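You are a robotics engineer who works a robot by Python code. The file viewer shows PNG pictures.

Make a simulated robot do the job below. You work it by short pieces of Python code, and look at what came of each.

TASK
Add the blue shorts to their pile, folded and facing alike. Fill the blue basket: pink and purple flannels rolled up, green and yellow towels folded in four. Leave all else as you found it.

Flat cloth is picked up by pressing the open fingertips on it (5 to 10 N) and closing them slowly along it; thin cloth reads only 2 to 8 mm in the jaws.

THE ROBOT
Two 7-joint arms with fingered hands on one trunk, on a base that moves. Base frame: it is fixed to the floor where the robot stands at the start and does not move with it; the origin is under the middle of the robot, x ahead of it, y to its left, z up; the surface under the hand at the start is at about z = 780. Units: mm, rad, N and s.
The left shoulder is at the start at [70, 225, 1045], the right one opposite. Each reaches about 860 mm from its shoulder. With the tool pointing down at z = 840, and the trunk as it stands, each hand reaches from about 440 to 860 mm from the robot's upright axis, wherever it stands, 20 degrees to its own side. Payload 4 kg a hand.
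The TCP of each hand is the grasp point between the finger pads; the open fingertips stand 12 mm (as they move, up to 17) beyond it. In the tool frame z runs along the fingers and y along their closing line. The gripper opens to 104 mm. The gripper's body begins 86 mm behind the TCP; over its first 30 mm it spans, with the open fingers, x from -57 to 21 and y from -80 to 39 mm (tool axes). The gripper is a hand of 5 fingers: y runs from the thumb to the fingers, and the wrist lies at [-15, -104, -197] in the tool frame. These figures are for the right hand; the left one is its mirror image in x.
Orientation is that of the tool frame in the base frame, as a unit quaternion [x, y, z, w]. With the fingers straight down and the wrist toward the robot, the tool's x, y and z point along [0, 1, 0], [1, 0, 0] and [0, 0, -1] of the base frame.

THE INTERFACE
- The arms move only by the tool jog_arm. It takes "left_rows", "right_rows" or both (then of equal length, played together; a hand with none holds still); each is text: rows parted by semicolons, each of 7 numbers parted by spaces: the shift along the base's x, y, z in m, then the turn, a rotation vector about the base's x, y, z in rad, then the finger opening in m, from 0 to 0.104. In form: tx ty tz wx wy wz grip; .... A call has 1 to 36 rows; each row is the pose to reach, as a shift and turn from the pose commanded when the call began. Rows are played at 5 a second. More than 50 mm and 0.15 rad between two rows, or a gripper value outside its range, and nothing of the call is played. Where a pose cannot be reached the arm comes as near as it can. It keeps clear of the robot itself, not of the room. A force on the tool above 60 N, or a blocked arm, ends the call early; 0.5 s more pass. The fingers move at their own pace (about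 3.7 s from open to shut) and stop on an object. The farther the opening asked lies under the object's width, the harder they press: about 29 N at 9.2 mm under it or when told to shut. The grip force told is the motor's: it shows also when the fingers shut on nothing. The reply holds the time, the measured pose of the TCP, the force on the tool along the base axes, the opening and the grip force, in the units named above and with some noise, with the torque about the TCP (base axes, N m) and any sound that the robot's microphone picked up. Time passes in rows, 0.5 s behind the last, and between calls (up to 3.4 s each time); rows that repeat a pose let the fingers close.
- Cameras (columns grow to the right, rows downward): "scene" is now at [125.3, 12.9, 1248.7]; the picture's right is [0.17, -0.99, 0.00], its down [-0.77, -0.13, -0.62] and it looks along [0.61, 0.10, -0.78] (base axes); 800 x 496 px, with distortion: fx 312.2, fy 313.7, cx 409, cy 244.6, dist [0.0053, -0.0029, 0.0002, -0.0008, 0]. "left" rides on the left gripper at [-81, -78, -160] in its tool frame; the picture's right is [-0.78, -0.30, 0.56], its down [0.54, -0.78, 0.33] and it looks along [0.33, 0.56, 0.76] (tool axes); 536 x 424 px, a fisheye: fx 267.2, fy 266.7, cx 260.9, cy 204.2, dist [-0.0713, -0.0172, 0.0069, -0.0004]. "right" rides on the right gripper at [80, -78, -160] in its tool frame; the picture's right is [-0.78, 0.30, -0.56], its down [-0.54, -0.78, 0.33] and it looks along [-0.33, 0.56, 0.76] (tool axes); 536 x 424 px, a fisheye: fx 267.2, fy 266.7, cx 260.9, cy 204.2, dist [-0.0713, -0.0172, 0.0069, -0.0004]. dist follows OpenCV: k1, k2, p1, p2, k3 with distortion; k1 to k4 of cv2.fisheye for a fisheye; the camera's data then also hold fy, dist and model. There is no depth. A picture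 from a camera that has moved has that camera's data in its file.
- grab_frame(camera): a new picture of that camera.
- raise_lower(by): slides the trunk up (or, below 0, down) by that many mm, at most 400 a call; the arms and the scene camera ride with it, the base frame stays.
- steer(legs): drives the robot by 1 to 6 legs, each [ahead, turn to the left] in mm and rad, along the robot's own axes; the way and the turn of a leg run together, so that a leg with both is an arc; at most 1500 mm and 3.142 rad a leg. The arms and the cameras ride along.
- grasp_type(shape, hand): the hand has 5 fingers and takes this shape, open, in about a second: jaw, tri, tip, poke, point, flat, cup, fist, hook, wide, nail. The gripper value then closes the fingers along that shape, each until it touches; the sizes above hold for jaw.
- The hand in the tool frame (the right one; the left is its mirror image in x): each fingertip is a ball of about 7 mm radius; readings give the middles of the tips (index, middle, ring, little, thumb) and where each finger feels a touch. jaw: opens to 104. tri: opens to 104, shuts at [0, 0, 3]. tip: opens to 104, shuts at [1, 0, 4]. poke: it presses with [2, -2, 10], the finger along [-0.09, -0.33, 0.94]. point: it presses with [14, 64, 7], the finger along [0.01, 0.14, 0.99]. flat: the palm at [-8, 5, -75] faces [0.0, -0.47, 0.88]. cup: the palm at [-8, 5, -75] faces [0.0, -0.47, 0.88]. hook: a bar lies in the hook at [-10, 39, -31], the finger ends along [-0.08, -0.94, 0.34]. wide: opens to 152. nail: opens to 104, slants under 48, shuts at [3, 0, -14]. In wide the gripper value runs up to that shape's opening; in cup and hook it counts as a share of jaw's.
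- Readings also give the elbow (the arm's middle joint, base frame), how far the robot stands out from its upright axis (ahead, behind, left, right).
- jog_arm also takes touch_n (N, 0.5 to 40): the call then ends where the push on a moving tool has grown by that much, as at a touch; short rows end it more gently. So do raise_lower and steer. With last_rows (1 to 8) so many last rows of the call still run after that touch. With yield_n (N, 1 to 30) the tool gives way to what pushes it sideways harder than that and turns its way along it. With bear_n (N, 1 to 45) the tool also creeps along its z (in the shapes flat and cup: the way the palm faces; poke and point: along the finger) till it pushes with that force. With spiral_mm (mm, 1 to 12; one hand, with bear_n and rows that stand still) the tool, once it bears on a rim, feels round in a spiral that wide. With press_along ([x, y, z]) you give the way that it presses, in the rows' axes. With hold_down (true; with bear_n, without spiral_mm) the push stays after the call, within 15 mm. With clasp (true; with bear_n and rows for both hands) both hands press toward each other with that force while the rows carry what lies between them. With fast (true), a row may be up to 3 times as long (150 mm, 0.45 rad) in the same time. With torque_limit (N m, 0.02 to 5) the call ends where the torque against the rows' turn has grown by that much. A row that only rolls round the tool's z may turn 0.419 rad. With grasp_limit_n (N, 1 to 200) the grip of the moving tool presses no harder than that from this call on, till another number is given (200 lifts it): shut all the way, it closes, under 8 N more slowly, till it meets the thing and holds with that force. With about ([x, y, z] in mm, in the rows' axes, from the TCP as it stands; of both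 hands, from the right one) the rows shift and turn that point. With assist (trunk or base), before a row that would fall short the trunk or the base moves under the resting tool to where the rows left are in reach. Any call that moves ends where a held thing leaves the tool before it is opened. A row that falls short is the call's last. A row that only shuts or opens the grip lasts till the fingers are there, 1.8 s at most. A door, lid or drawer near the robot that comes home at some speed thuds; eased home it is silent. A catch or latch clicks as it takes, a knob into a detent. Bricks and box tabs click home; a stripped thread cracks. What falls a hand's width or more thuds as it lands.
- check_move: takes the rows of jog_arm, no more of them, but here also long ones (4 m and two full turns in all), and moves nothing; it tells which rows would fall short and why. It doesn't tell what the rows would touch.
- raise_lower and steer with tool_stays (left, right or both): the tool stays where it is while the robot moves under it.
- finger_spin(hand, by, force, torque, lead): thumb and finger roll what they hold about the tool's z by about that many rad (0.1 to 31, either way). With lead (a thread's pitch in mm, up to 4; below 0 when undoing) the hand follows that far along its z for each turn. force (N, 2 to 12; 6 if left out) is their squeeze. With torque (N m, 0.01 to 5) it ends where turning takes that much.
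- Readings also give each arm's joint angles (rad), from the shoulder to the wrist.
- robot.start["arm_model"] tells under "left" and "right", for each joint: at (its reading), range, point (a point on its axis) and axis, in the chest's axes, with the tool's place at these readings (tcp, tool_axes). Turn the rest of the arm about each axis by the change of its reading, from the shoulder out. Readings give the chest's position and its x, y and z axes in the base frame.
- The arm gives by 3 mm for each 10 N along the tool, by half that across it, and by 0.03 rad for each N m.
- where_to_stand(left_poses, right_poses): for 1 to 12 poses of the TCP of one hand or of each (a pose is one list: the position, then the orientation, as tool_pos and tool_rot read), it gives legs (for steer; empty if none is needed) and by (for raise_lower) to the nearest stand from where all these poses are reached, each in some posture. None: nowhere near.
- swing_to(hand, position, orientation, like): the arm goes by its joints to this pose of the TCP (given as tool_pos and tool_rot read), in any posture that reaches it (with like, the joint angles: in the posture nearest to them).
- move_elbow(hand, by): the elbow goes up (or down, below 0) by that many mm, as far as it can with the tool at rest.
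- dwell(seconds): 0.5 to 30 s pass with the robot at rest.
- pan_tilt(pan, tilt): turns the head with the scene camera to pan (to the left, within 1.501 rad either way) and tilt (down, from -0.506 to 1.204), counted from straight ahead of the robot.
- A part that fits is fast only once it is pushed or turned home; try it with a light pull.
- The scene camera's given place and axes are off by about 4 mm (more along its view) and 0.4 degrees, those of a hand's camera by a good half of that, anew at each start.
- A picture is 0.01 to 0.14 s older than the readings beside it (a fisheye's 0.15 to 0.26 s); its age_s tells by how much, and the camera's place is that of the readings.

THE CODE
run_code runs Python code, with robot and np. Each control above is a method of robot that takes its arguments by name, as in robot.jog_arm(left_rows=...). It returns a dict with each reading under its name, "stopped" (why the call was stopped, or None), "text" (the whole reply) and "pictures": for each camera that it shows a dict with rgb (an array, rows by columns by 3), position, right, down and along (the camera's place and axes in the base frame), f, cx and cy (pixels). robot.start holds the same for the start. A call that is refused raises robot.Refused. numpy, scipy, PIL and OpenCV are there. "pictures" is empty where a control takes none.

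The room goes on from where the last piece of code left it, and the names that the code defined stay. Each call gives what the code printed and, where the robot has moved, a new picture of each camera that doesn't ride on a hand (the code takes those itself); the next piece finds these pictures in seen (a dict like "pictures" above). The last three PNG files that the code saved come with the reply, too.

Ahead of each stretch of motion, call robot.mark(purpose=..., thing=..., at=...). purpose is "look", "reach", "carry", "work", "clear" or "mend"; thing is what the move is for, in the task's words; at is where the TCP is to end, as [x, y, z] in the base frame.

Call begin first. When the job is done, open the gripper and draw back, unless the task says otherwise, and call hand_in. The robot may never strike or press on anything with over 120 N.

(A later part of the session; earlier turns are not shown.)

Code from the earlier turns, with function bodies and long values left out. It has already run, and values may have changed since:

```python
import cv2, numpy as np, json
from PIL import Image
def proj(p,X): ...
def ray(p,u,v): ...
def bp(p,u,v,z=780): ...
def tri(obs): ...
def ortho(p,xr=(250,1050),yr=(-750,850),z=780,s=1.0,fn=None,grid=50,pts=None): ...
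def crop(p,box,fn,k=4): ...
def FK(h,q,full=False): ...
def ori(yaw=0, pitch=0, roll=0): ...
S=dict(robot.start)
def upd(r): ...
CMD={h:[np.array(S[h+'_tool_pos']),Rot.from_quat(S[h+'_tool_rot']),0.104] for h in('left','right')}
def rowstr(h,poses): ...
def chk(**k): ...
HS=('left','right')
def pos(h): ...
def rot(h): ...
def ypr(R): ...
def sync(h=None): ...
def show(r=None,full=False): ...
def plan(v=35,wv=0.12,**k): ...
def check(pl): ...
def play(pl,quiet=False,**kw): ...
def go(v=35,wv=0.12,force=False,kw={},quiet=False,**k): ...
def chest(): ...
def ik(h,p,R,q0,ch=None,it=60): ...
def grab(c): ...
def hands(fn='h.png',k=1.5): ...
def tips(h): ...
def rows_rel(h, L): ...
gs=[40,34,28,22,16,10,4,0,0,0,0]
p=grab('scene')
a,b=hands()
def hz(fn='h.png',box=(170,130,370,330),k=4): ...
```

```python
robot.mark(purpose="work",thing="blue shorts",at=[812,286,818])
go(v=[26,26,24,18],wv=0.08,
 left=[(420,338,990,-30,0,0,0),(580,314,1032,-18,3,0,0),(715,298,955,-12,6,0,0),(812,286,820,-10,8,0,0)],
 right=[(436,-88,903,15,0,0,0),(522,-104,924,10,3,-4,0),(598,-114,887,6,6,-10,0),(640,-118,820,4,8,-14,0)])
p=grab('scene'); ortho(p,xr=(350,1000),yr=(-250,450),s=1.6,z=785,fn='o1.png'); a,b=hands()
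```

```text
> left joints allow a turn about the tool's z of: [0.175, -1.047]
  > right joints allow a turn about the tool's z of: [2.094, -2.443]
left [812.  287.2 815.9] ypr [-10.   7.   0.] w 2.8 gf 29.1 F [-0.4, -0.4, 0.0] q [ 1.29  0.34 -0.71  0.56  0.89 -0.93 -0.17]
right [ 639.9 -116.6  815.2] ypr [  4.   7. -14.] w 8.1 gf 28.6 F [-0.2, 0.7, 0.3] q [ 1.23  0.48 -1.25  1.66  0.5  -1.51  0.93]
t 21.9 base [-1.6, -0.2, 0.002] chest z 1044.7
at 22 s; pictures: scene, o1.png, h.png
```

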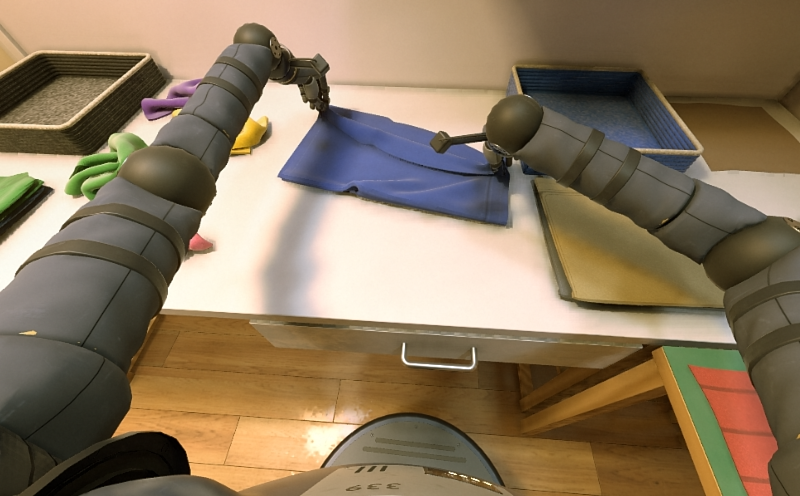

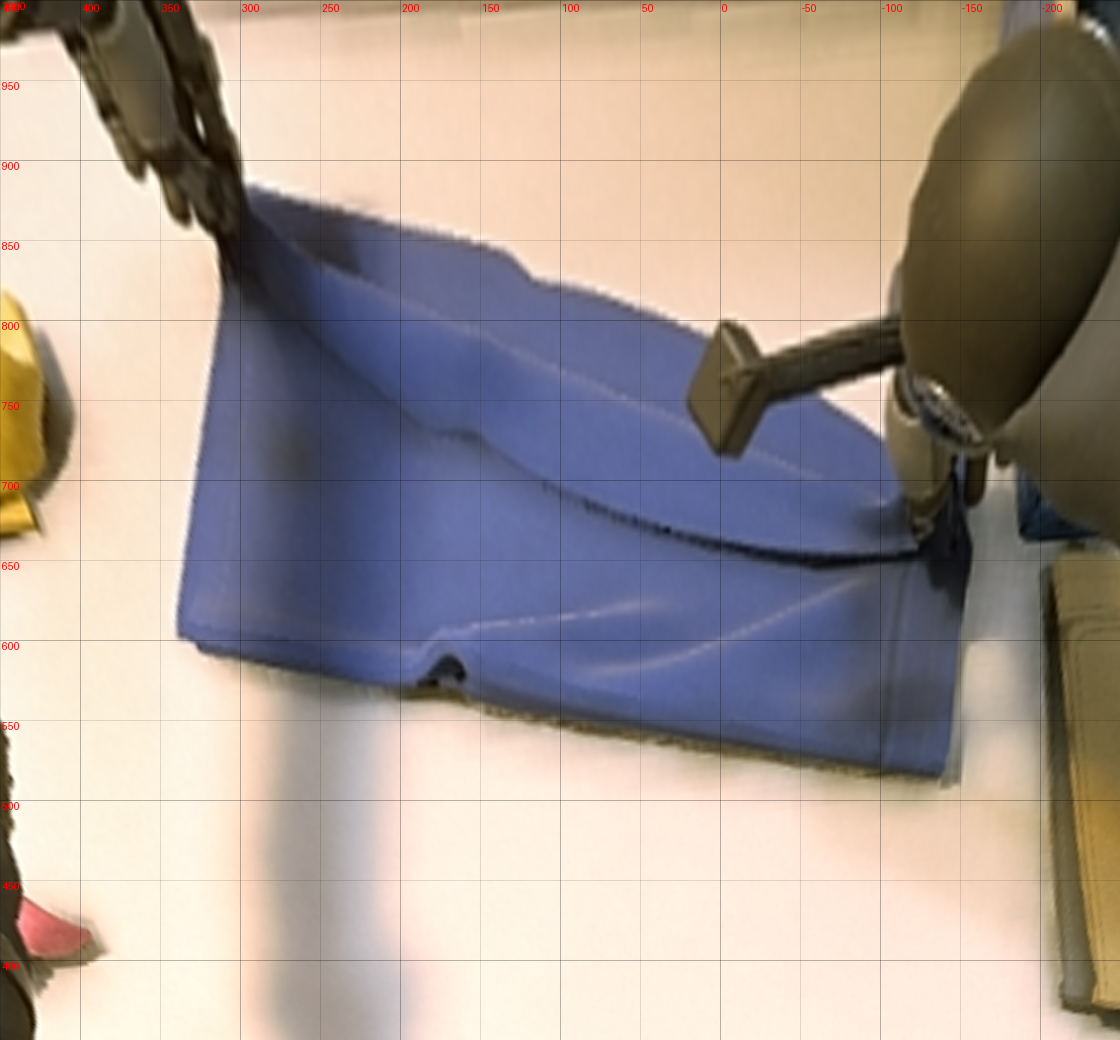

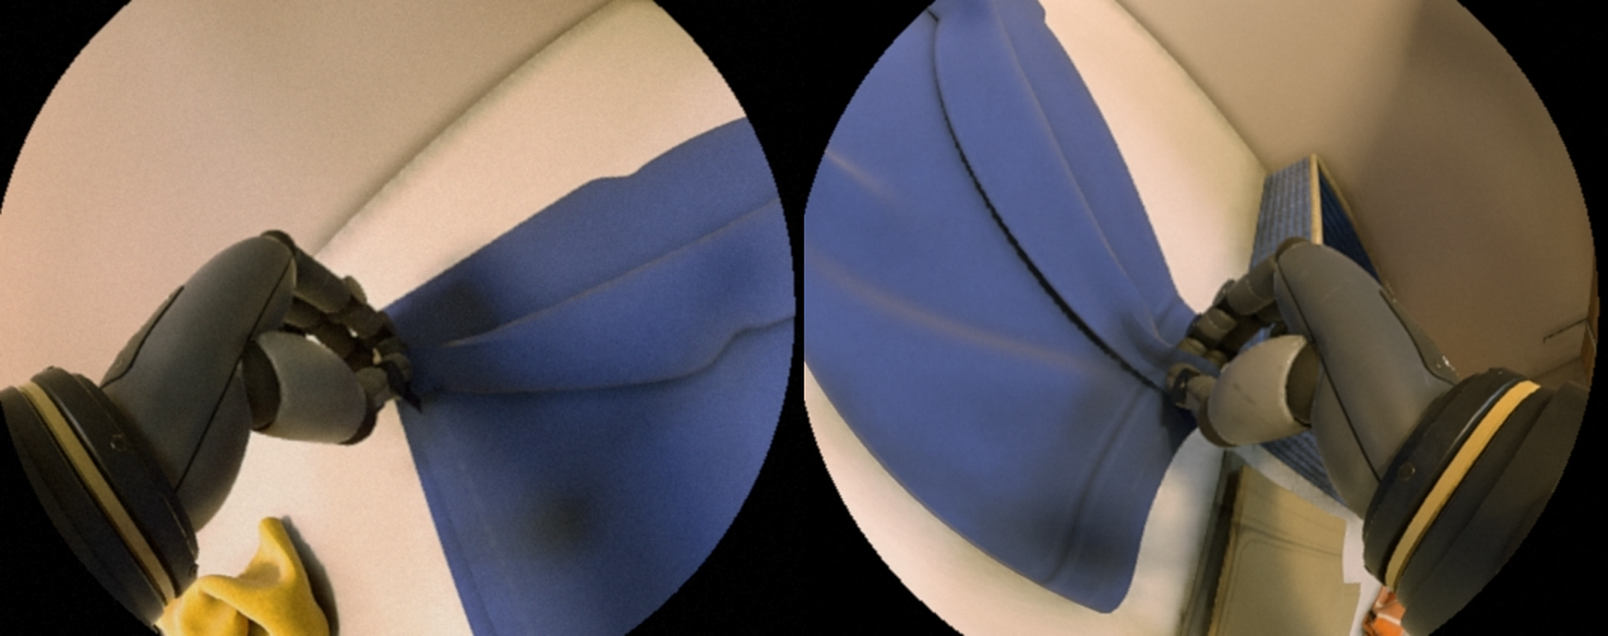

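```python
go(v=6,left=[(808,287,810,-10,8,0,0),(812,287,810,-10,8,0,20),(824,286,810,-10,10,0,34)],right=[(638,-116,812,4,8,-14,0),(642,-116,811,4,8,-14,20),(654,-116,811,4,10,-14,34)])
p=grab('scene'); ortho(p,xr=(350,1000),yr=(-250,450),s=1.6,z=785,fn='o1.png'); a,b=hands()
```

```text
> left joints allow a turn about the tool's z of: [0.0, -0.873]
  > right joints allow a turn about the tool's z of: [1.047, -2.269]
left [823.4 288.1 805.7] ypr [-10.   9.   0.] w 33.2 gf 0.0 F [-1.4, 2.2, -1.5] q [ 1.31  0.3  -0.69  0.44  0.91 -0.84 -0.24]
right [ 653.5 -114.8  806. ] ypr [  4.   9. -14.] w 33.5 gf 0.1 F [-0.6, -0.7, -0.9] q [ 1.21  0.46 -1.27  1.62  0.45 -1.46  0.94]
t 23.5 base [-1.6, -0.2, 0.002] chest z 1044.6
at 24 s; pictures: scene, o1.png, h.png
```

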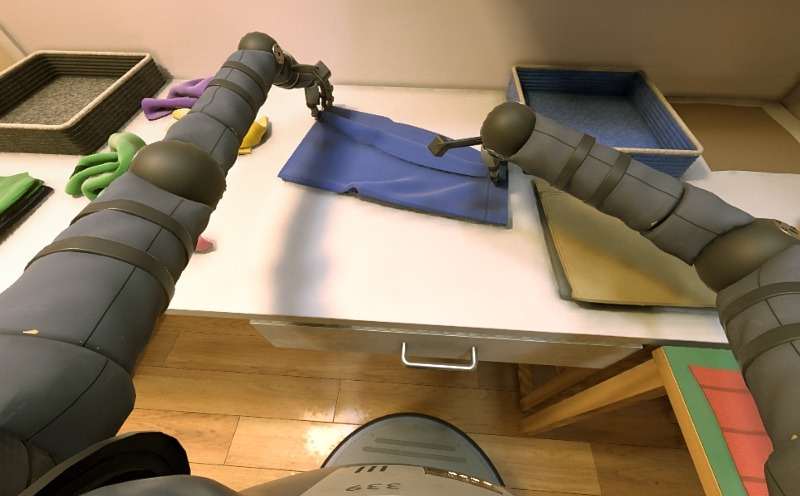

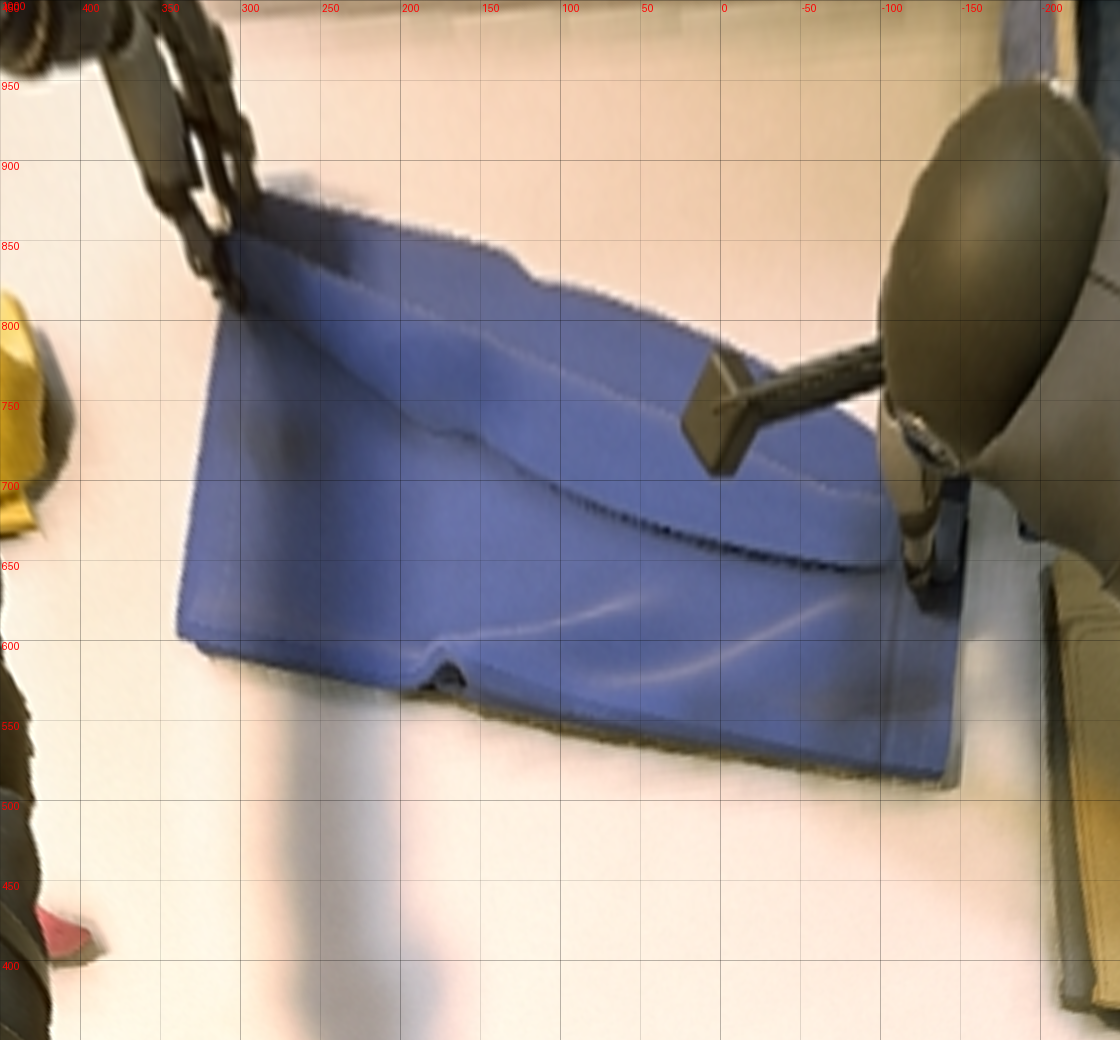

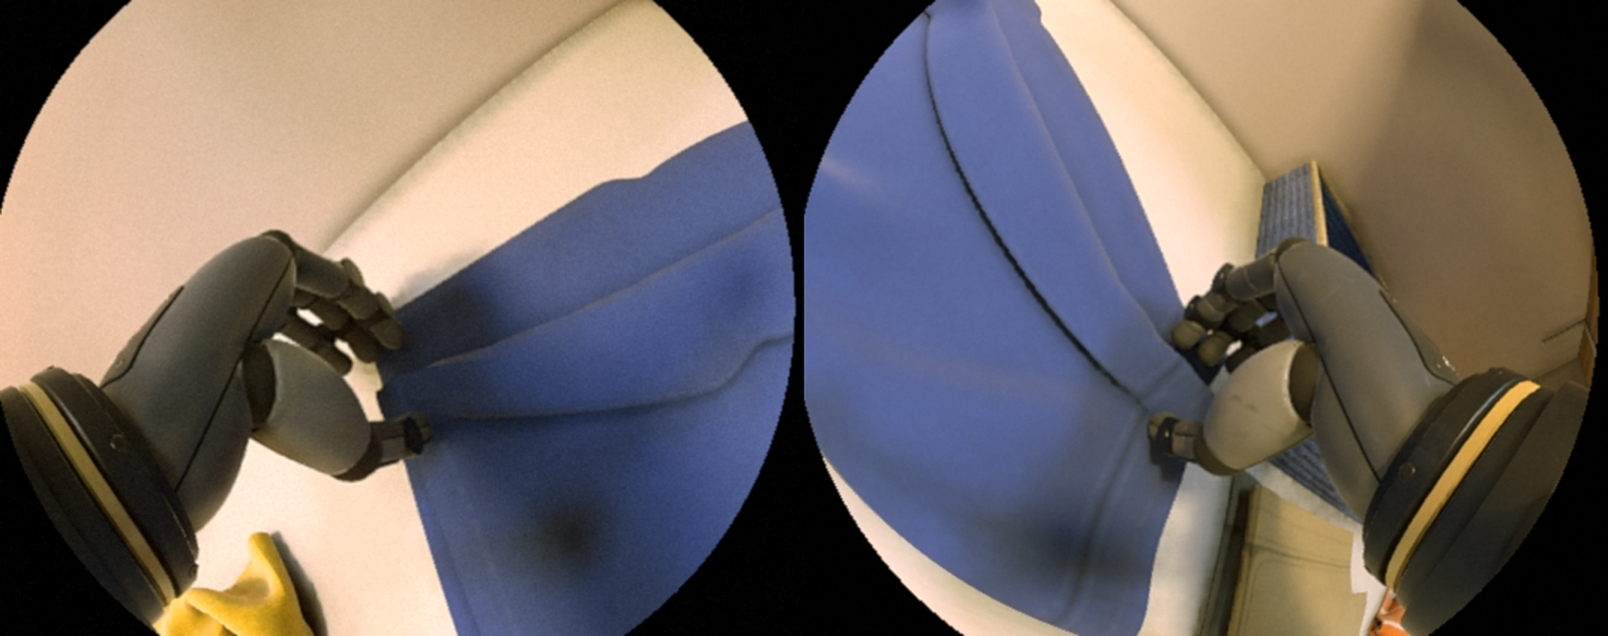

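```python
def play(pl,quiet=False,**kw):
    N=len(next(iter(pl.values()))); nc=int(np.ceil(N/36)); cuts=np.linspace(0,N,nc+1).round().astype(int)
    for a,b in zip(cuts[:-1],cuts[1:]):
        r=upd(robot.jog_arm(**{h+'_rows':rowstr(h,v[a:b]) for h,v in pl.items()},**kw))
        for h,v in pl.items():
            CMD[h]=[np.array(v[b-1][0]),v[b-1][1],v[b-1][2]]
            F=np.array(S[h+'_contact_force'])
            if b==N or r['stopped']:
                sync(h)
                if F[2]>3.5: CMD[h][0][2]-=0.3*F[2]
        if r['stopped']: break
    if not quiet: show(r)
    return r
sync()
robot.mark(purpose="mend",thing="blue shorts",at=[903,288,801])
r=play({h:rows_rel(h,[(-3,0,-3,34),(-4,0,-5,34),(-4,0,-5,34),(-4,0,-5,34)]) for h in HS})
print(tips('left'),tips('right'))
hz(box=(170,150,370,350));
```

```text
> left_mean force: [-1.82, 1.16, -0.19]
  > right_mean force: [0.31, -0.27, 1.57]
  > left joints allow a turn about the tool's z of: [0.0, -1.047]
  > right joints allow a turn about the tool's z of: [2.094, -2.269]
left [819.4 287.7 801.2] ypr [-10.  10.   0.] w 33.5 gf 0.0 F [-1.9, 1.1, -0.1] q [ 1.28  0.32 -0.69  0.5   0.9  -0.86 -0.21]
right [ 650.  -114.6  801.7] ypr [  4.   9. -14.] w 33.2 gf 0.0 F [0.3, -0.2, 1.6] q [ 1.2   0.46 -1.27  1.63  0.44 -1.46  0.95]
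t 24.7 base [-1.6, -0.2, 0.002] chest z 1044.7
[[843. 278. 802.]
 [846. 295. 801.]
 [848. 311. 806.]
 [850. 325. 817.]
 [796. 292. 794.]] [[ 674. -108.  800.]
 [ 674. -125.  804.]
 [ 676. -139.  812.]
 [ 675. -151.  827.]
 [ 628. -117.  796.]]
at 25 s; pictures: scene, h.png
```

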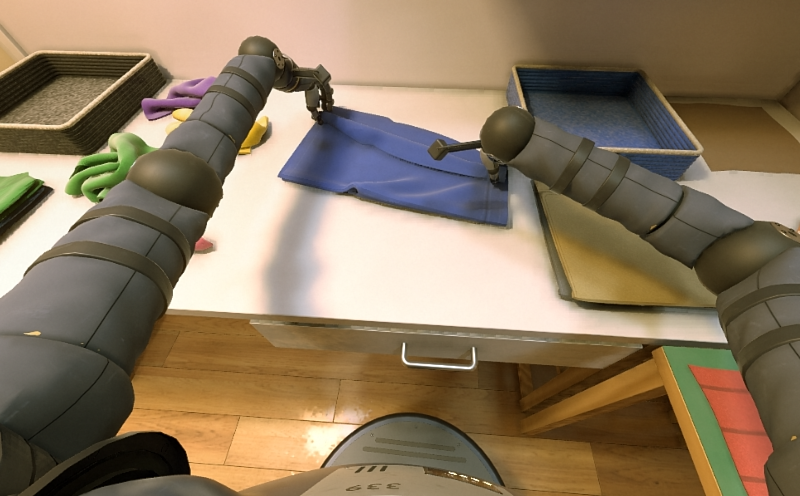

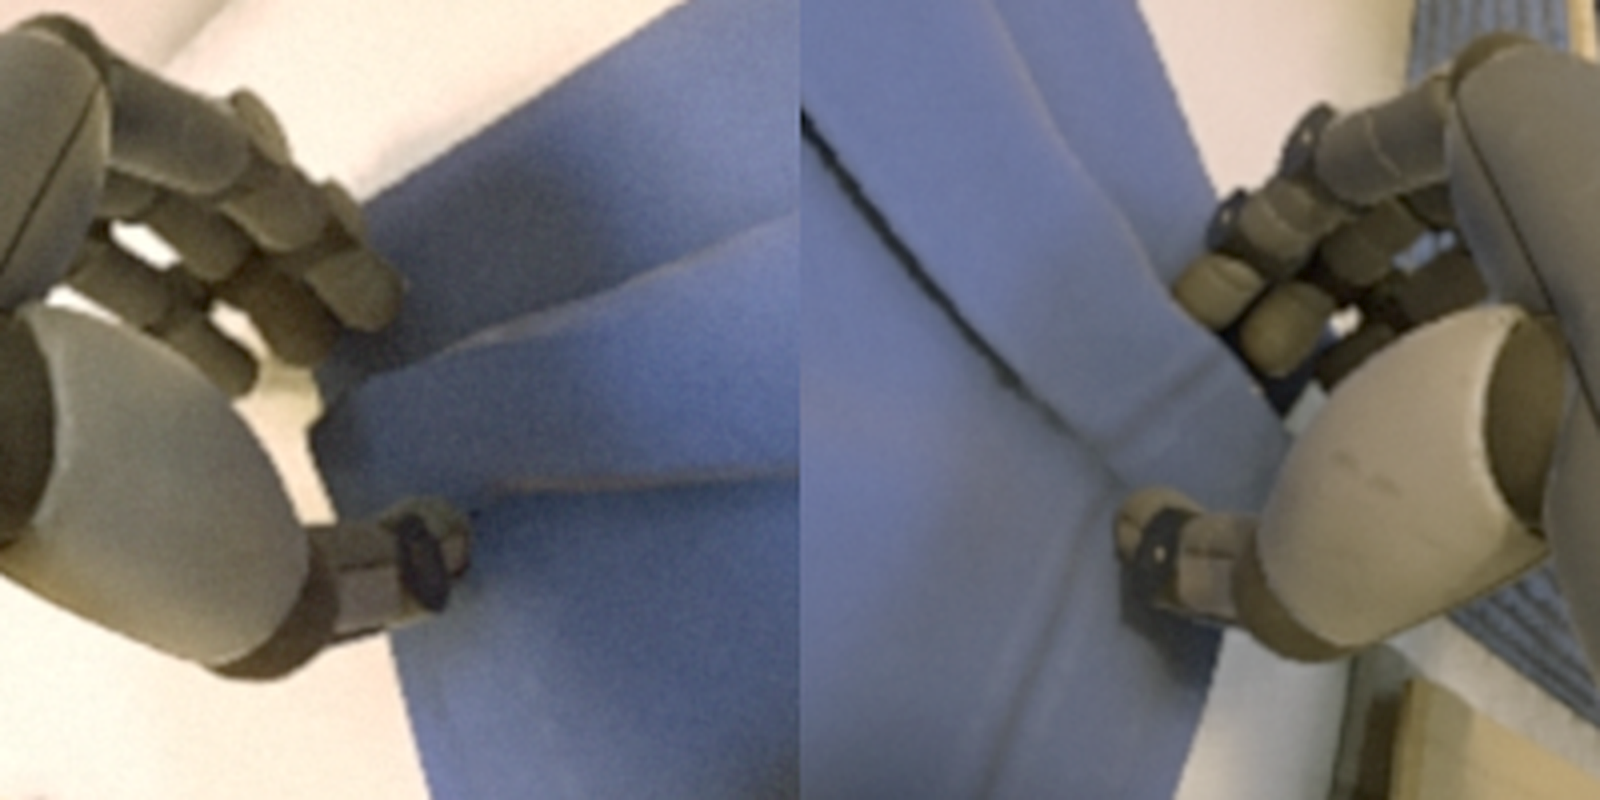

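```python
def st(legs,**k):
    r=upd(robot.steer(legs=legs,**k)); sync(); show(r); return r
r=st([[45,0]])
p=grab('scene'); ortho(p,xr=(450,1000),yr=(-250,450),s=1.6,z=787,fn='o1.png'); a,b=hands()
```

```text
left [863.6 287.8 801.8] ypr [-10.  10.   0.] w 33.8 gf 0.0 F [-0.9, 0.1, -0.1] q [ 1.28  0.32 -0.69  0.5   0.9  -0.86 -0.21]
right [ 693.9 -114.4  802.1] ypr [  4.   9. -14.] w 33.2 gf 0.1 F [-1.1, -0.7, 1.1] q [ 1.2   0.46 -1.27  1.63  0.44 -1.46  0.95]
t 26.7 base [45.8, -0.2, 0.001] chest z 1044.7
at 27 s; pictures: scene, o1.png, h.png
```

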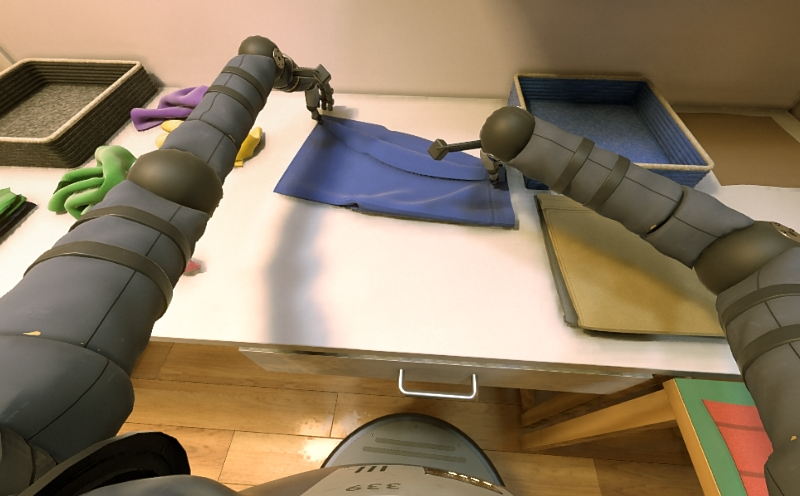

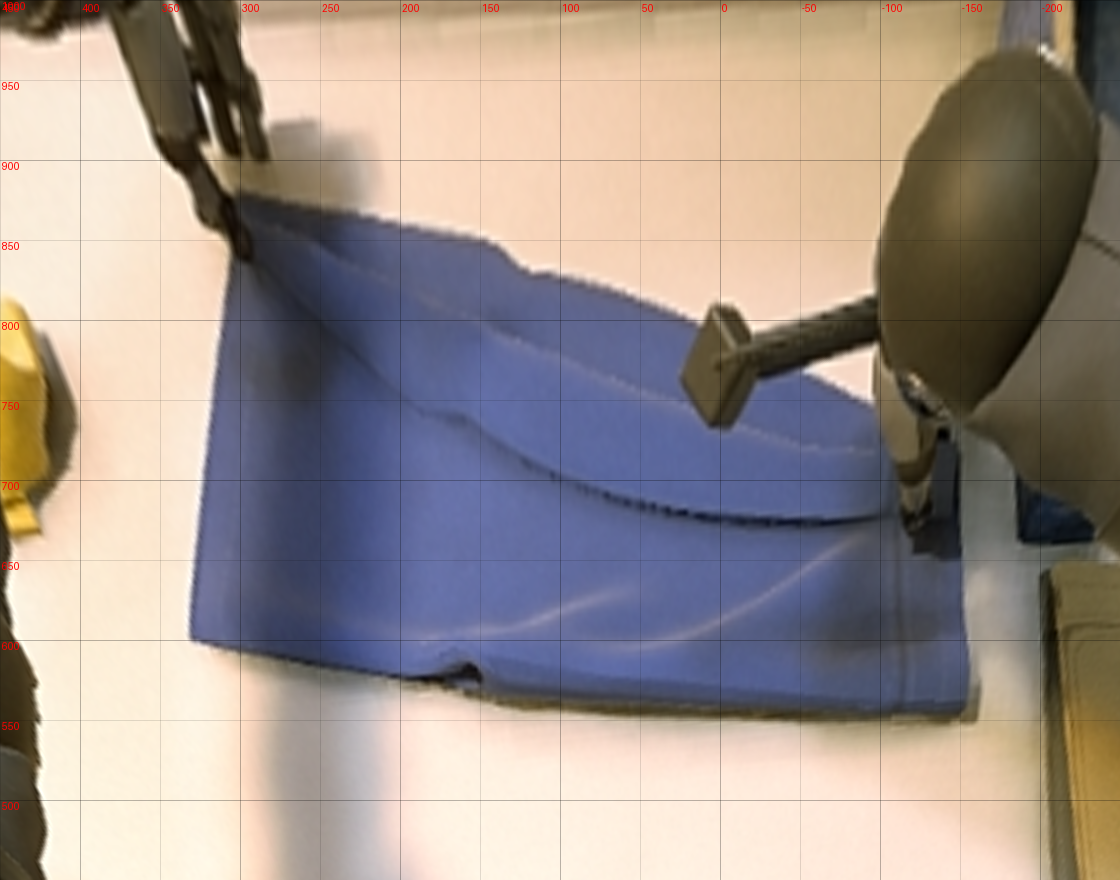

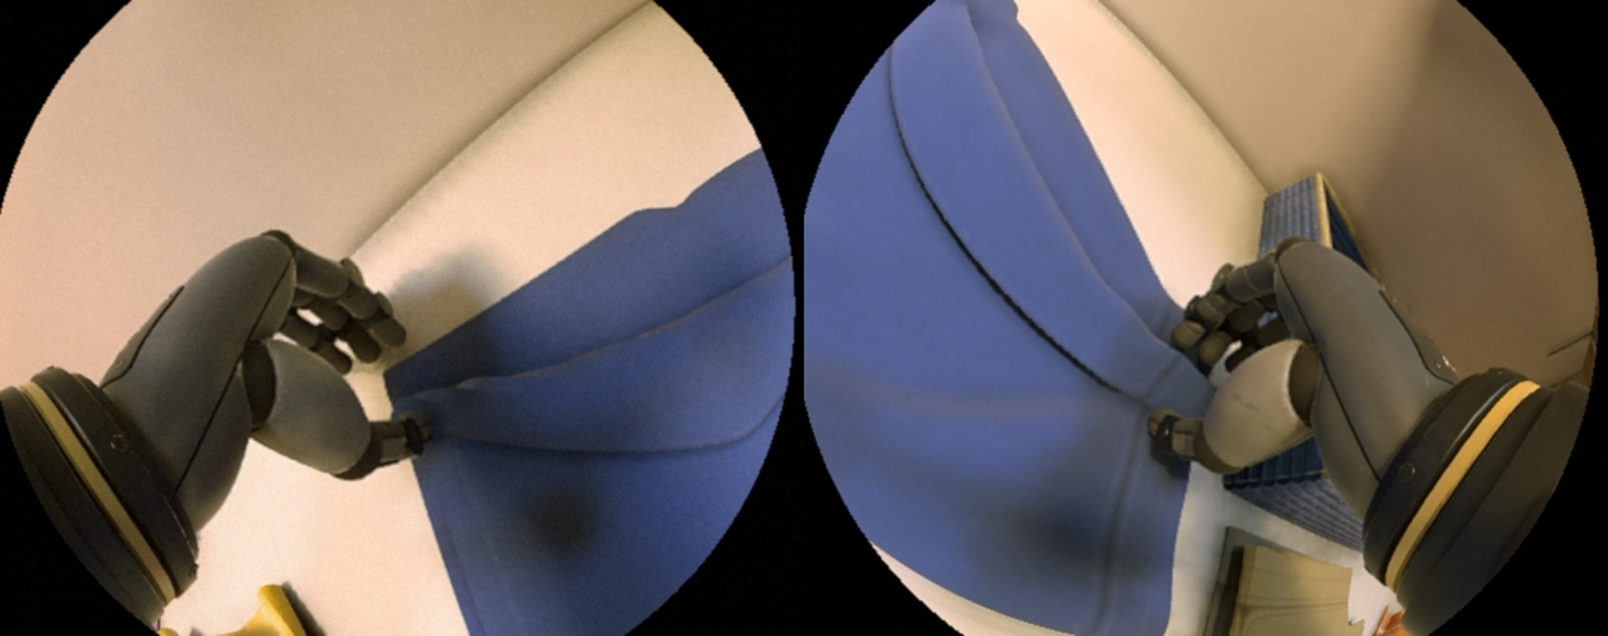

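```python
go(v=8,left=[(866,284,802,-10,14,0,34),(892,268,806,-10,26,0,34)],right=[(700,-112,806,4,11,-14,34),(752,-104,807,4,18,-14,34)])
p=grab('scene'); ortho(p,xr=(450,1000),yr=(-250,450),s=1.6,z=787,fn='o1.png'); a,b=hands(); print(tips('left'),tips('right'))
```

```text
> left joints allow a turn about the tool's z of: [0.0, 0.0]
  > right joints allow a turn about the tool's z of: [1.571, -1.92]
left [892.  268.6 806.6] ypr [-10.  26.   0.] w 35.0 gf 0.0 F [-2.7, -0.5, 0.9] q [ 1.14  0.35 -0.64  0.66  0.88 -0.56 -0.18]
right [ 751.7 -103.7  806.8] ypr [  4.  18. -14.] w 32.9 gf 0.1 F [-1.8, -0.3, 1.4] q [ 1.2   0.38 -1.28  1.45  0.29 -1.3   0.97]
t 28.9 base [45.7, -0.2, 0.001] chest z 1044.7
[[914. 259. 814.]
 [917. 276. 813.]
 [918. 292. 818.]
 [917. 307. 828.]
 [870. 271. 792.]] [[ 776.  -97.  809.]
 [ 775. -114.  813.]
 [ 776. -128.  820.]
 [ 772. -140.  835.]
 [ 728. -105.  796.]]
at 29 s; pictures: scene, o1.png, h.png
```

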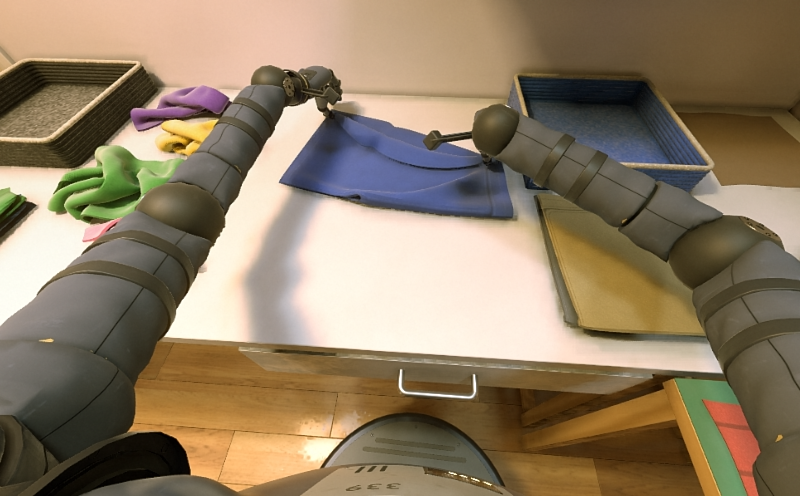

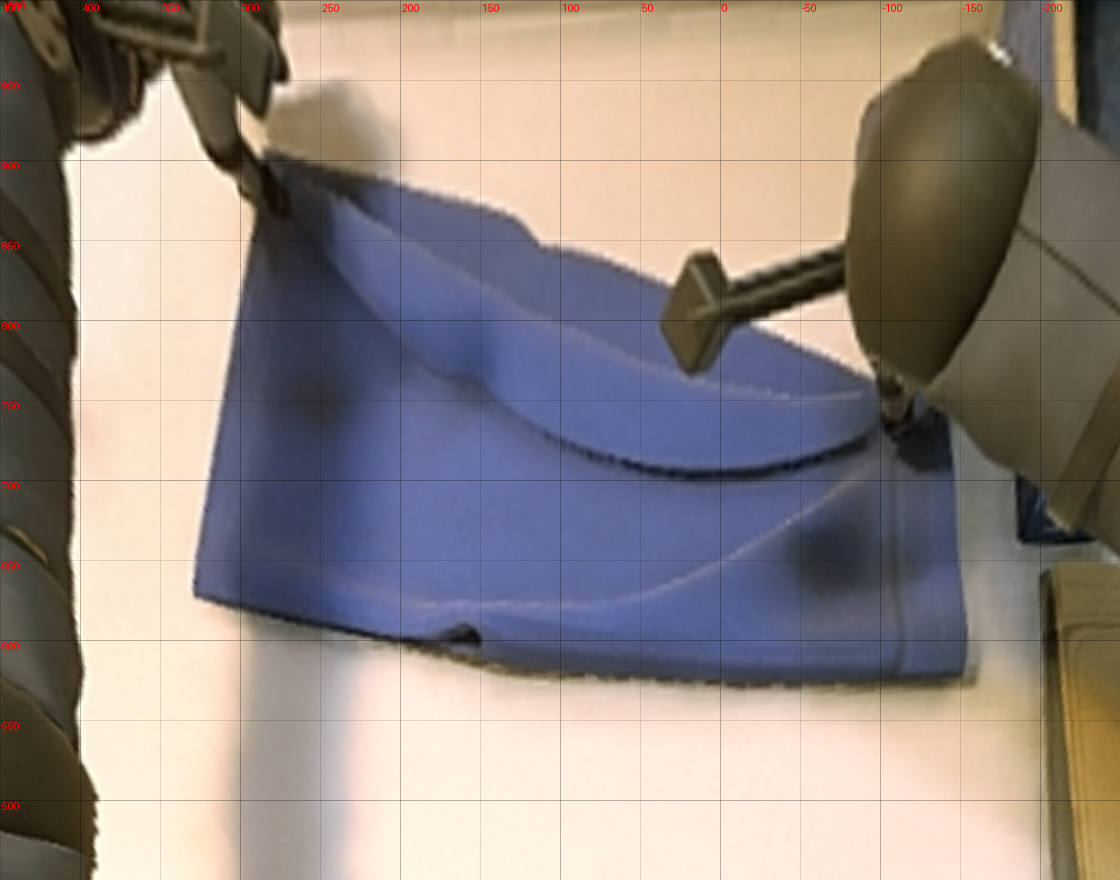

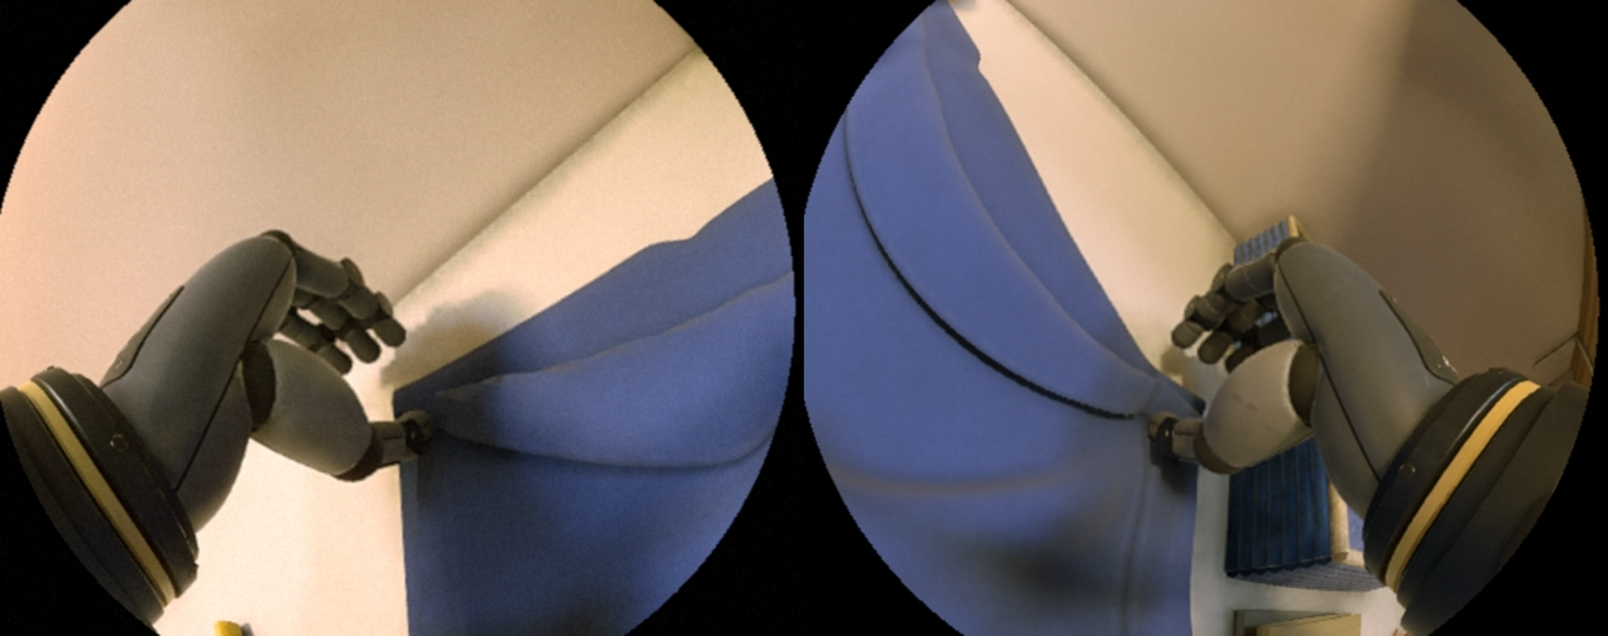

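```python
go(v=22,left=[(880,262,832,-14,20,0,24),(795,205,832,-26,4,0,14),(783,200,810,-28,2,0,14)],right=[(750,-95,832,4,14,-10,24),(712,-15,832,7,4,0,14),(705,-5,810,8,2,0,14)])
p=grab('scene'); a,b=hands()
ortho(a,xr=(650,950),yr=(50,350),s=2.5,z=790,fn='o1.png',pts=tips('left'));
ortho(b,xr=(600,900),yr=(-170,130),s=2.5,z=790,fn='o2.png',pts=tips('right'));
```

```text
> left joints allow a turn about the tool's z of: [0.524, -1.745]
  > right joints allow a turn about the tool's z of: [1.396, -1.571]
left [782.9 199.9 808.9] ypr [-28.   2.  -0.] w 13.9 gf 0.2 F [0.0, -0.2, -0.2] q [ 1.14  0.41 -0.72  1.01  0.98 -1.18 -0.18]
right [705.1  -5.4 810.2] ypr [8. 2. 0.] w 14.3 gf 0.1 F [-0.6, -0.3, -0.2] q [ 1.22  0.24 -1.17  1.38  0.64 -1.35  0.88]
t 31.1 base [45.7, -0.2, 0.001] chest z 1044.7
at 31 s; pictures: scene, h.png, o1.png, o2.png
```

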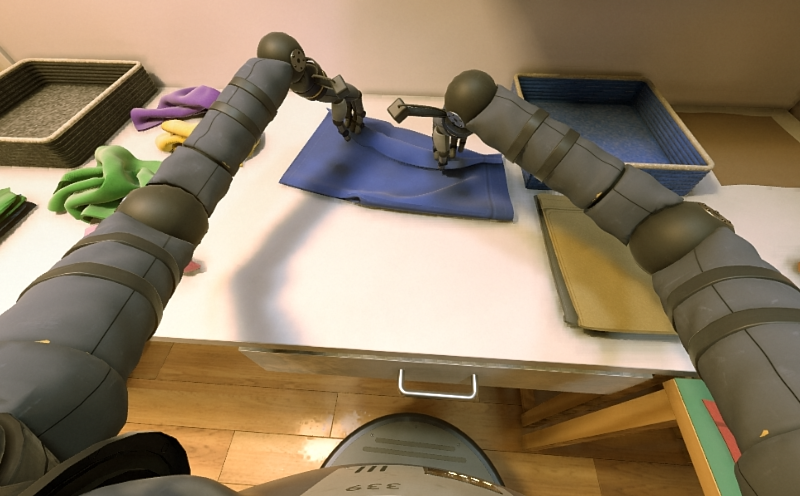

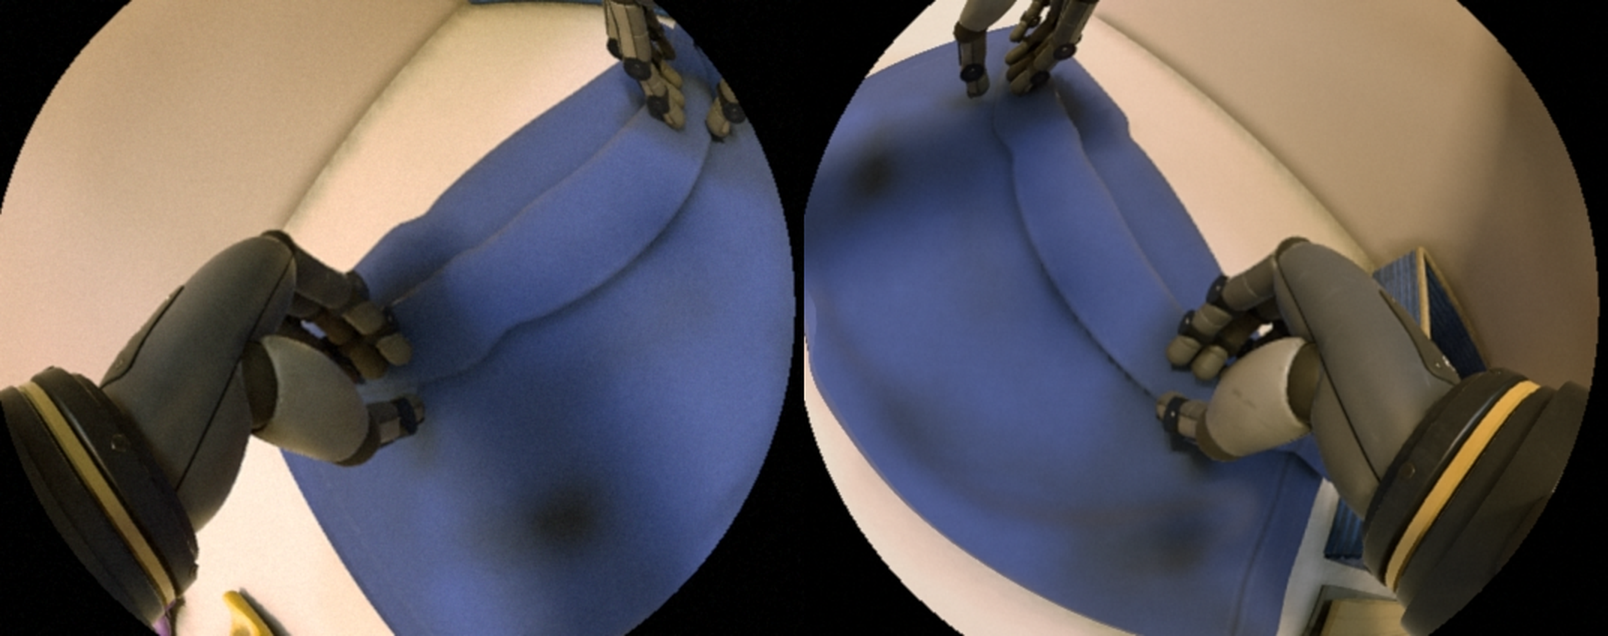

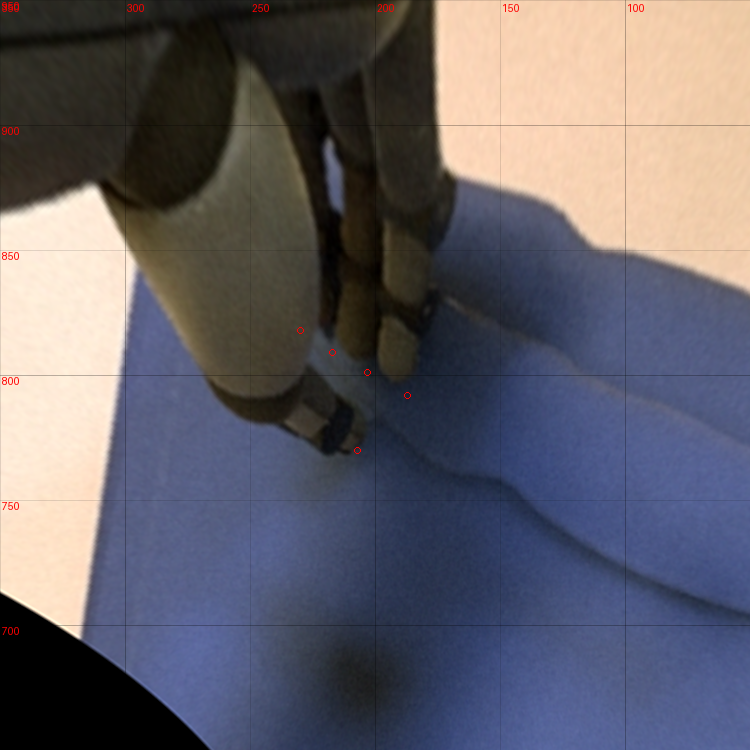

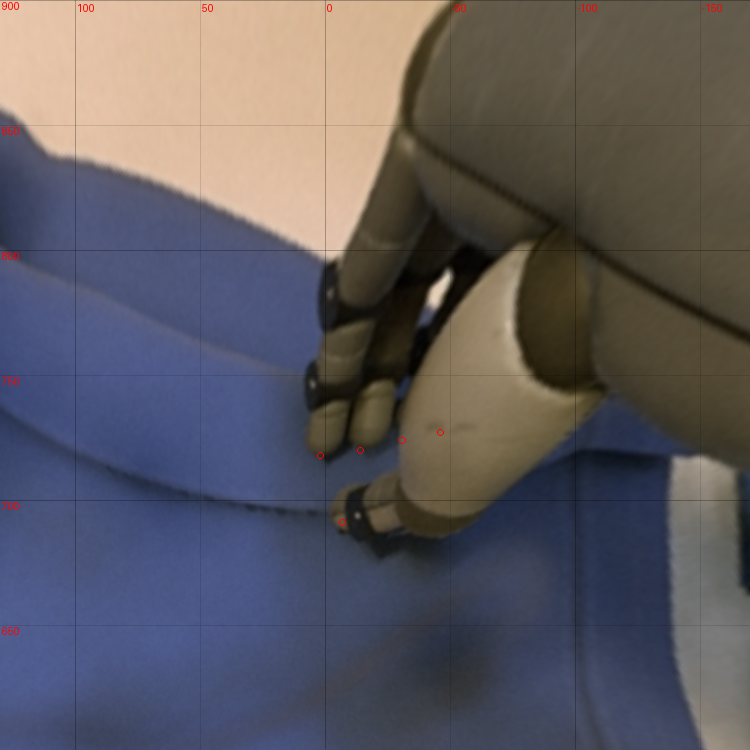

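```python
pl={}
for h,off in(('left',(0,0,-6)),('right',(-10,-1,-6))):
    yv=CMD[h][1].apply([0,1,0]); yv[2]=0; yv/=np.linalg.norm(yv)
    L=[(*off,14)]*6
    for i in range(1,19):
        L.append((*(np.array(off)+yv*2.5*i),14+5*i))
    L+= [L[-1]]
    pl[h]=rows_rel(h,L)
r=play(pl,bear_n=4)
p=grab('scene'); ortho(p,xr=(450,1000),yr=(-250,450),s=1.6,z=787,fn='o1.png'); a,b=hands(); print(tips('left'),tips('right'))
```

```text
> left joints allow a turn about the tool's z of: [0.175, -1.396]
  > right joints allow a turn about the tool's z of: [1.047, -1.222]
left [822.5 178.3 793.2] ypr [-28.   2.  -0.] w 96.7 gf 0.1 F [-0.2, 1.9, 2.6] q [ 1.25  0.24 -0.73  0.63  0.98 -1.07 -0.34]
right [739.9   0.  793.7] ypr [8. 2. 0.] w 98.0 gf 0.0 F [0.7, -1.7, 2.1] q [ 1.23  0.16 -1.16  1.17  0.64 -1.25  0.79]
t 36.6 base [45.7, -0.2, 0.001] chest z 1044.7
[[870. 146. 792.]
 [880. 161. 791.]
 [888. 175. 795.]
 [893. 190. 814.]
 [768. 207. 792.]] [[798.  15. 793.]
 [800.  -2. 792.]
 [802. -19. 796.]
 [802. -34. 815.]
 [680.  -9. 792.]]
at 37 s; pictures: scene, o1.png, h.png
```

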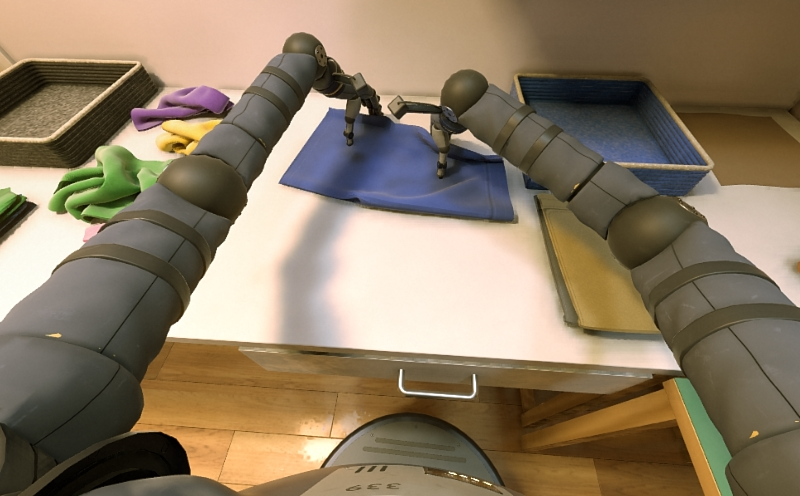

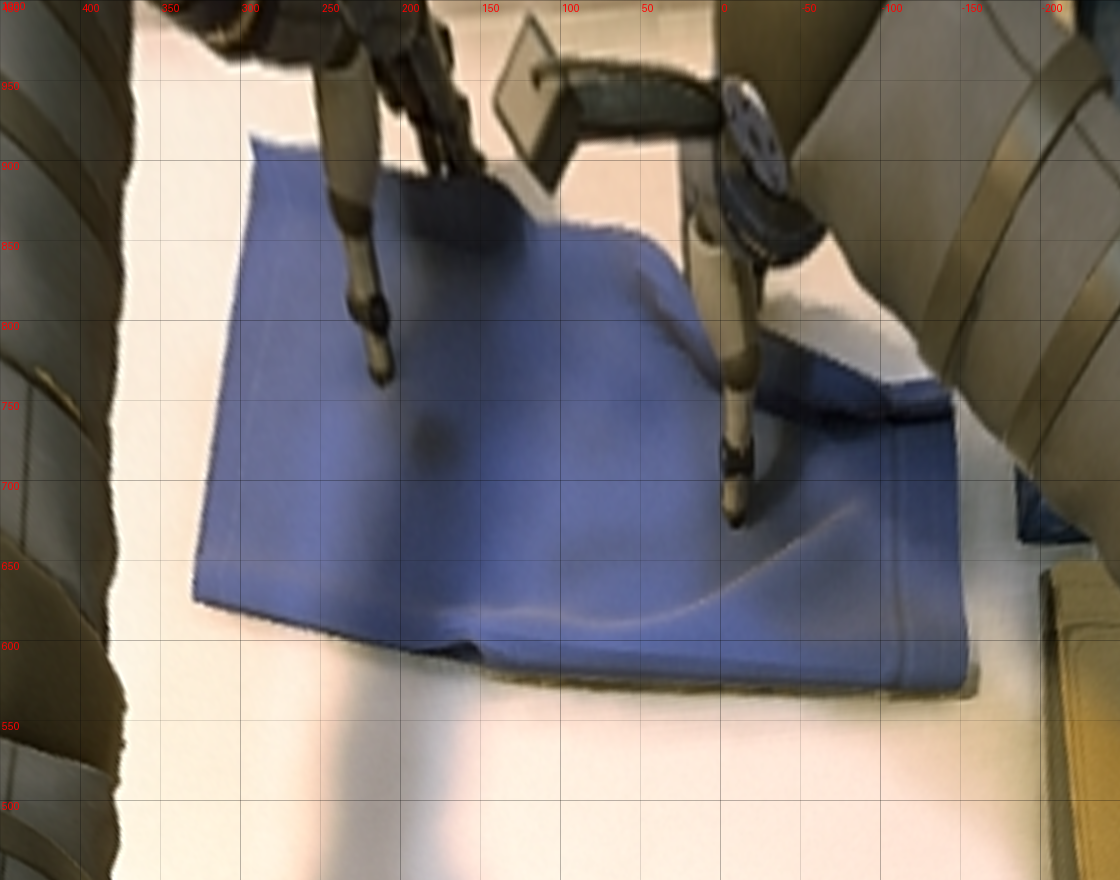

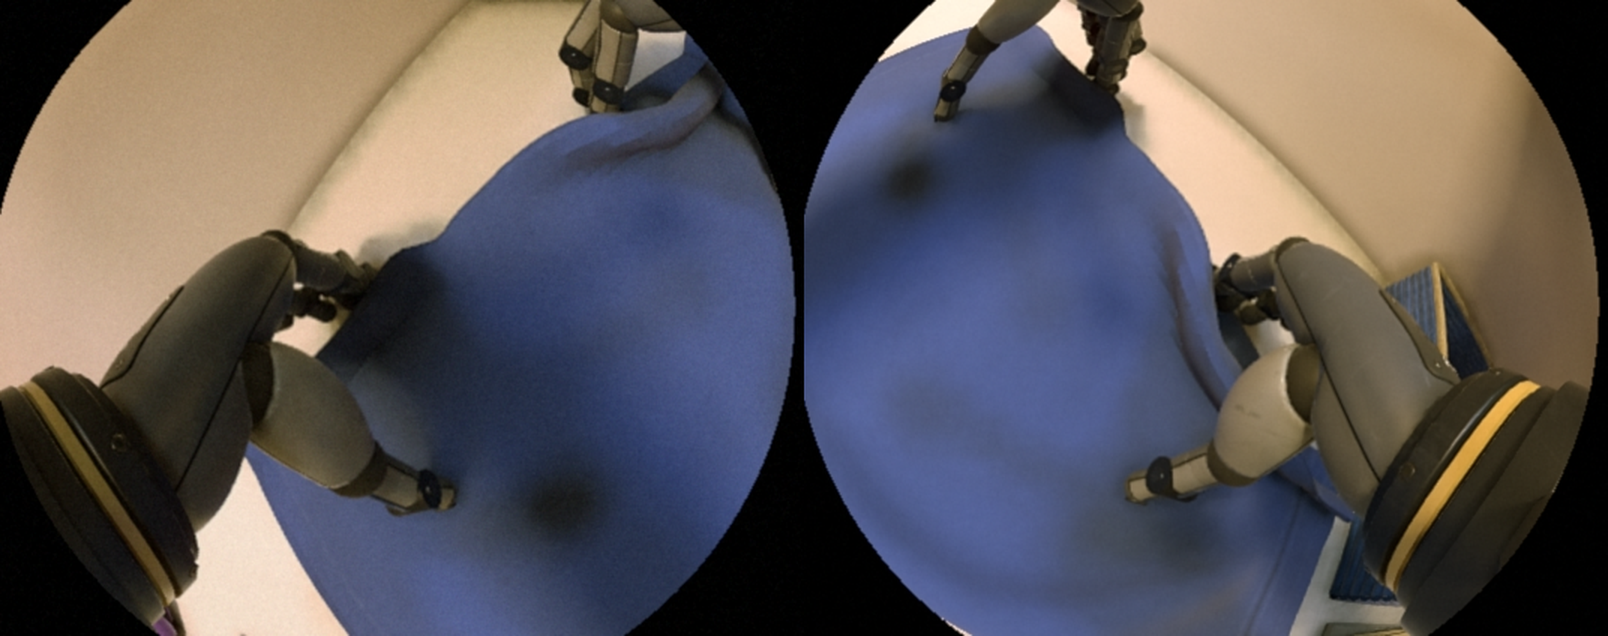

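```python
def gam(im,g=0.7): return (255*(np.array(im)/255.)**g).astype(np.uint8)
def crop(p,box,fn,k=4,g=0.75):
    im=Image.fromarray(gam(p['rgb'],g)).crop(box); im.resize((im.width*k,im.height*k),Image.LANCZOS).save(fn)
crop(p,(310,90,530,230),'c1.png',6); crop(a,(320,0,536,170),'c2.png',5); crop(b,(200,120,400,380),'c3.png',4)
```

```text
at 37 s; pictures: c1.png, c2.png, c3.png
```

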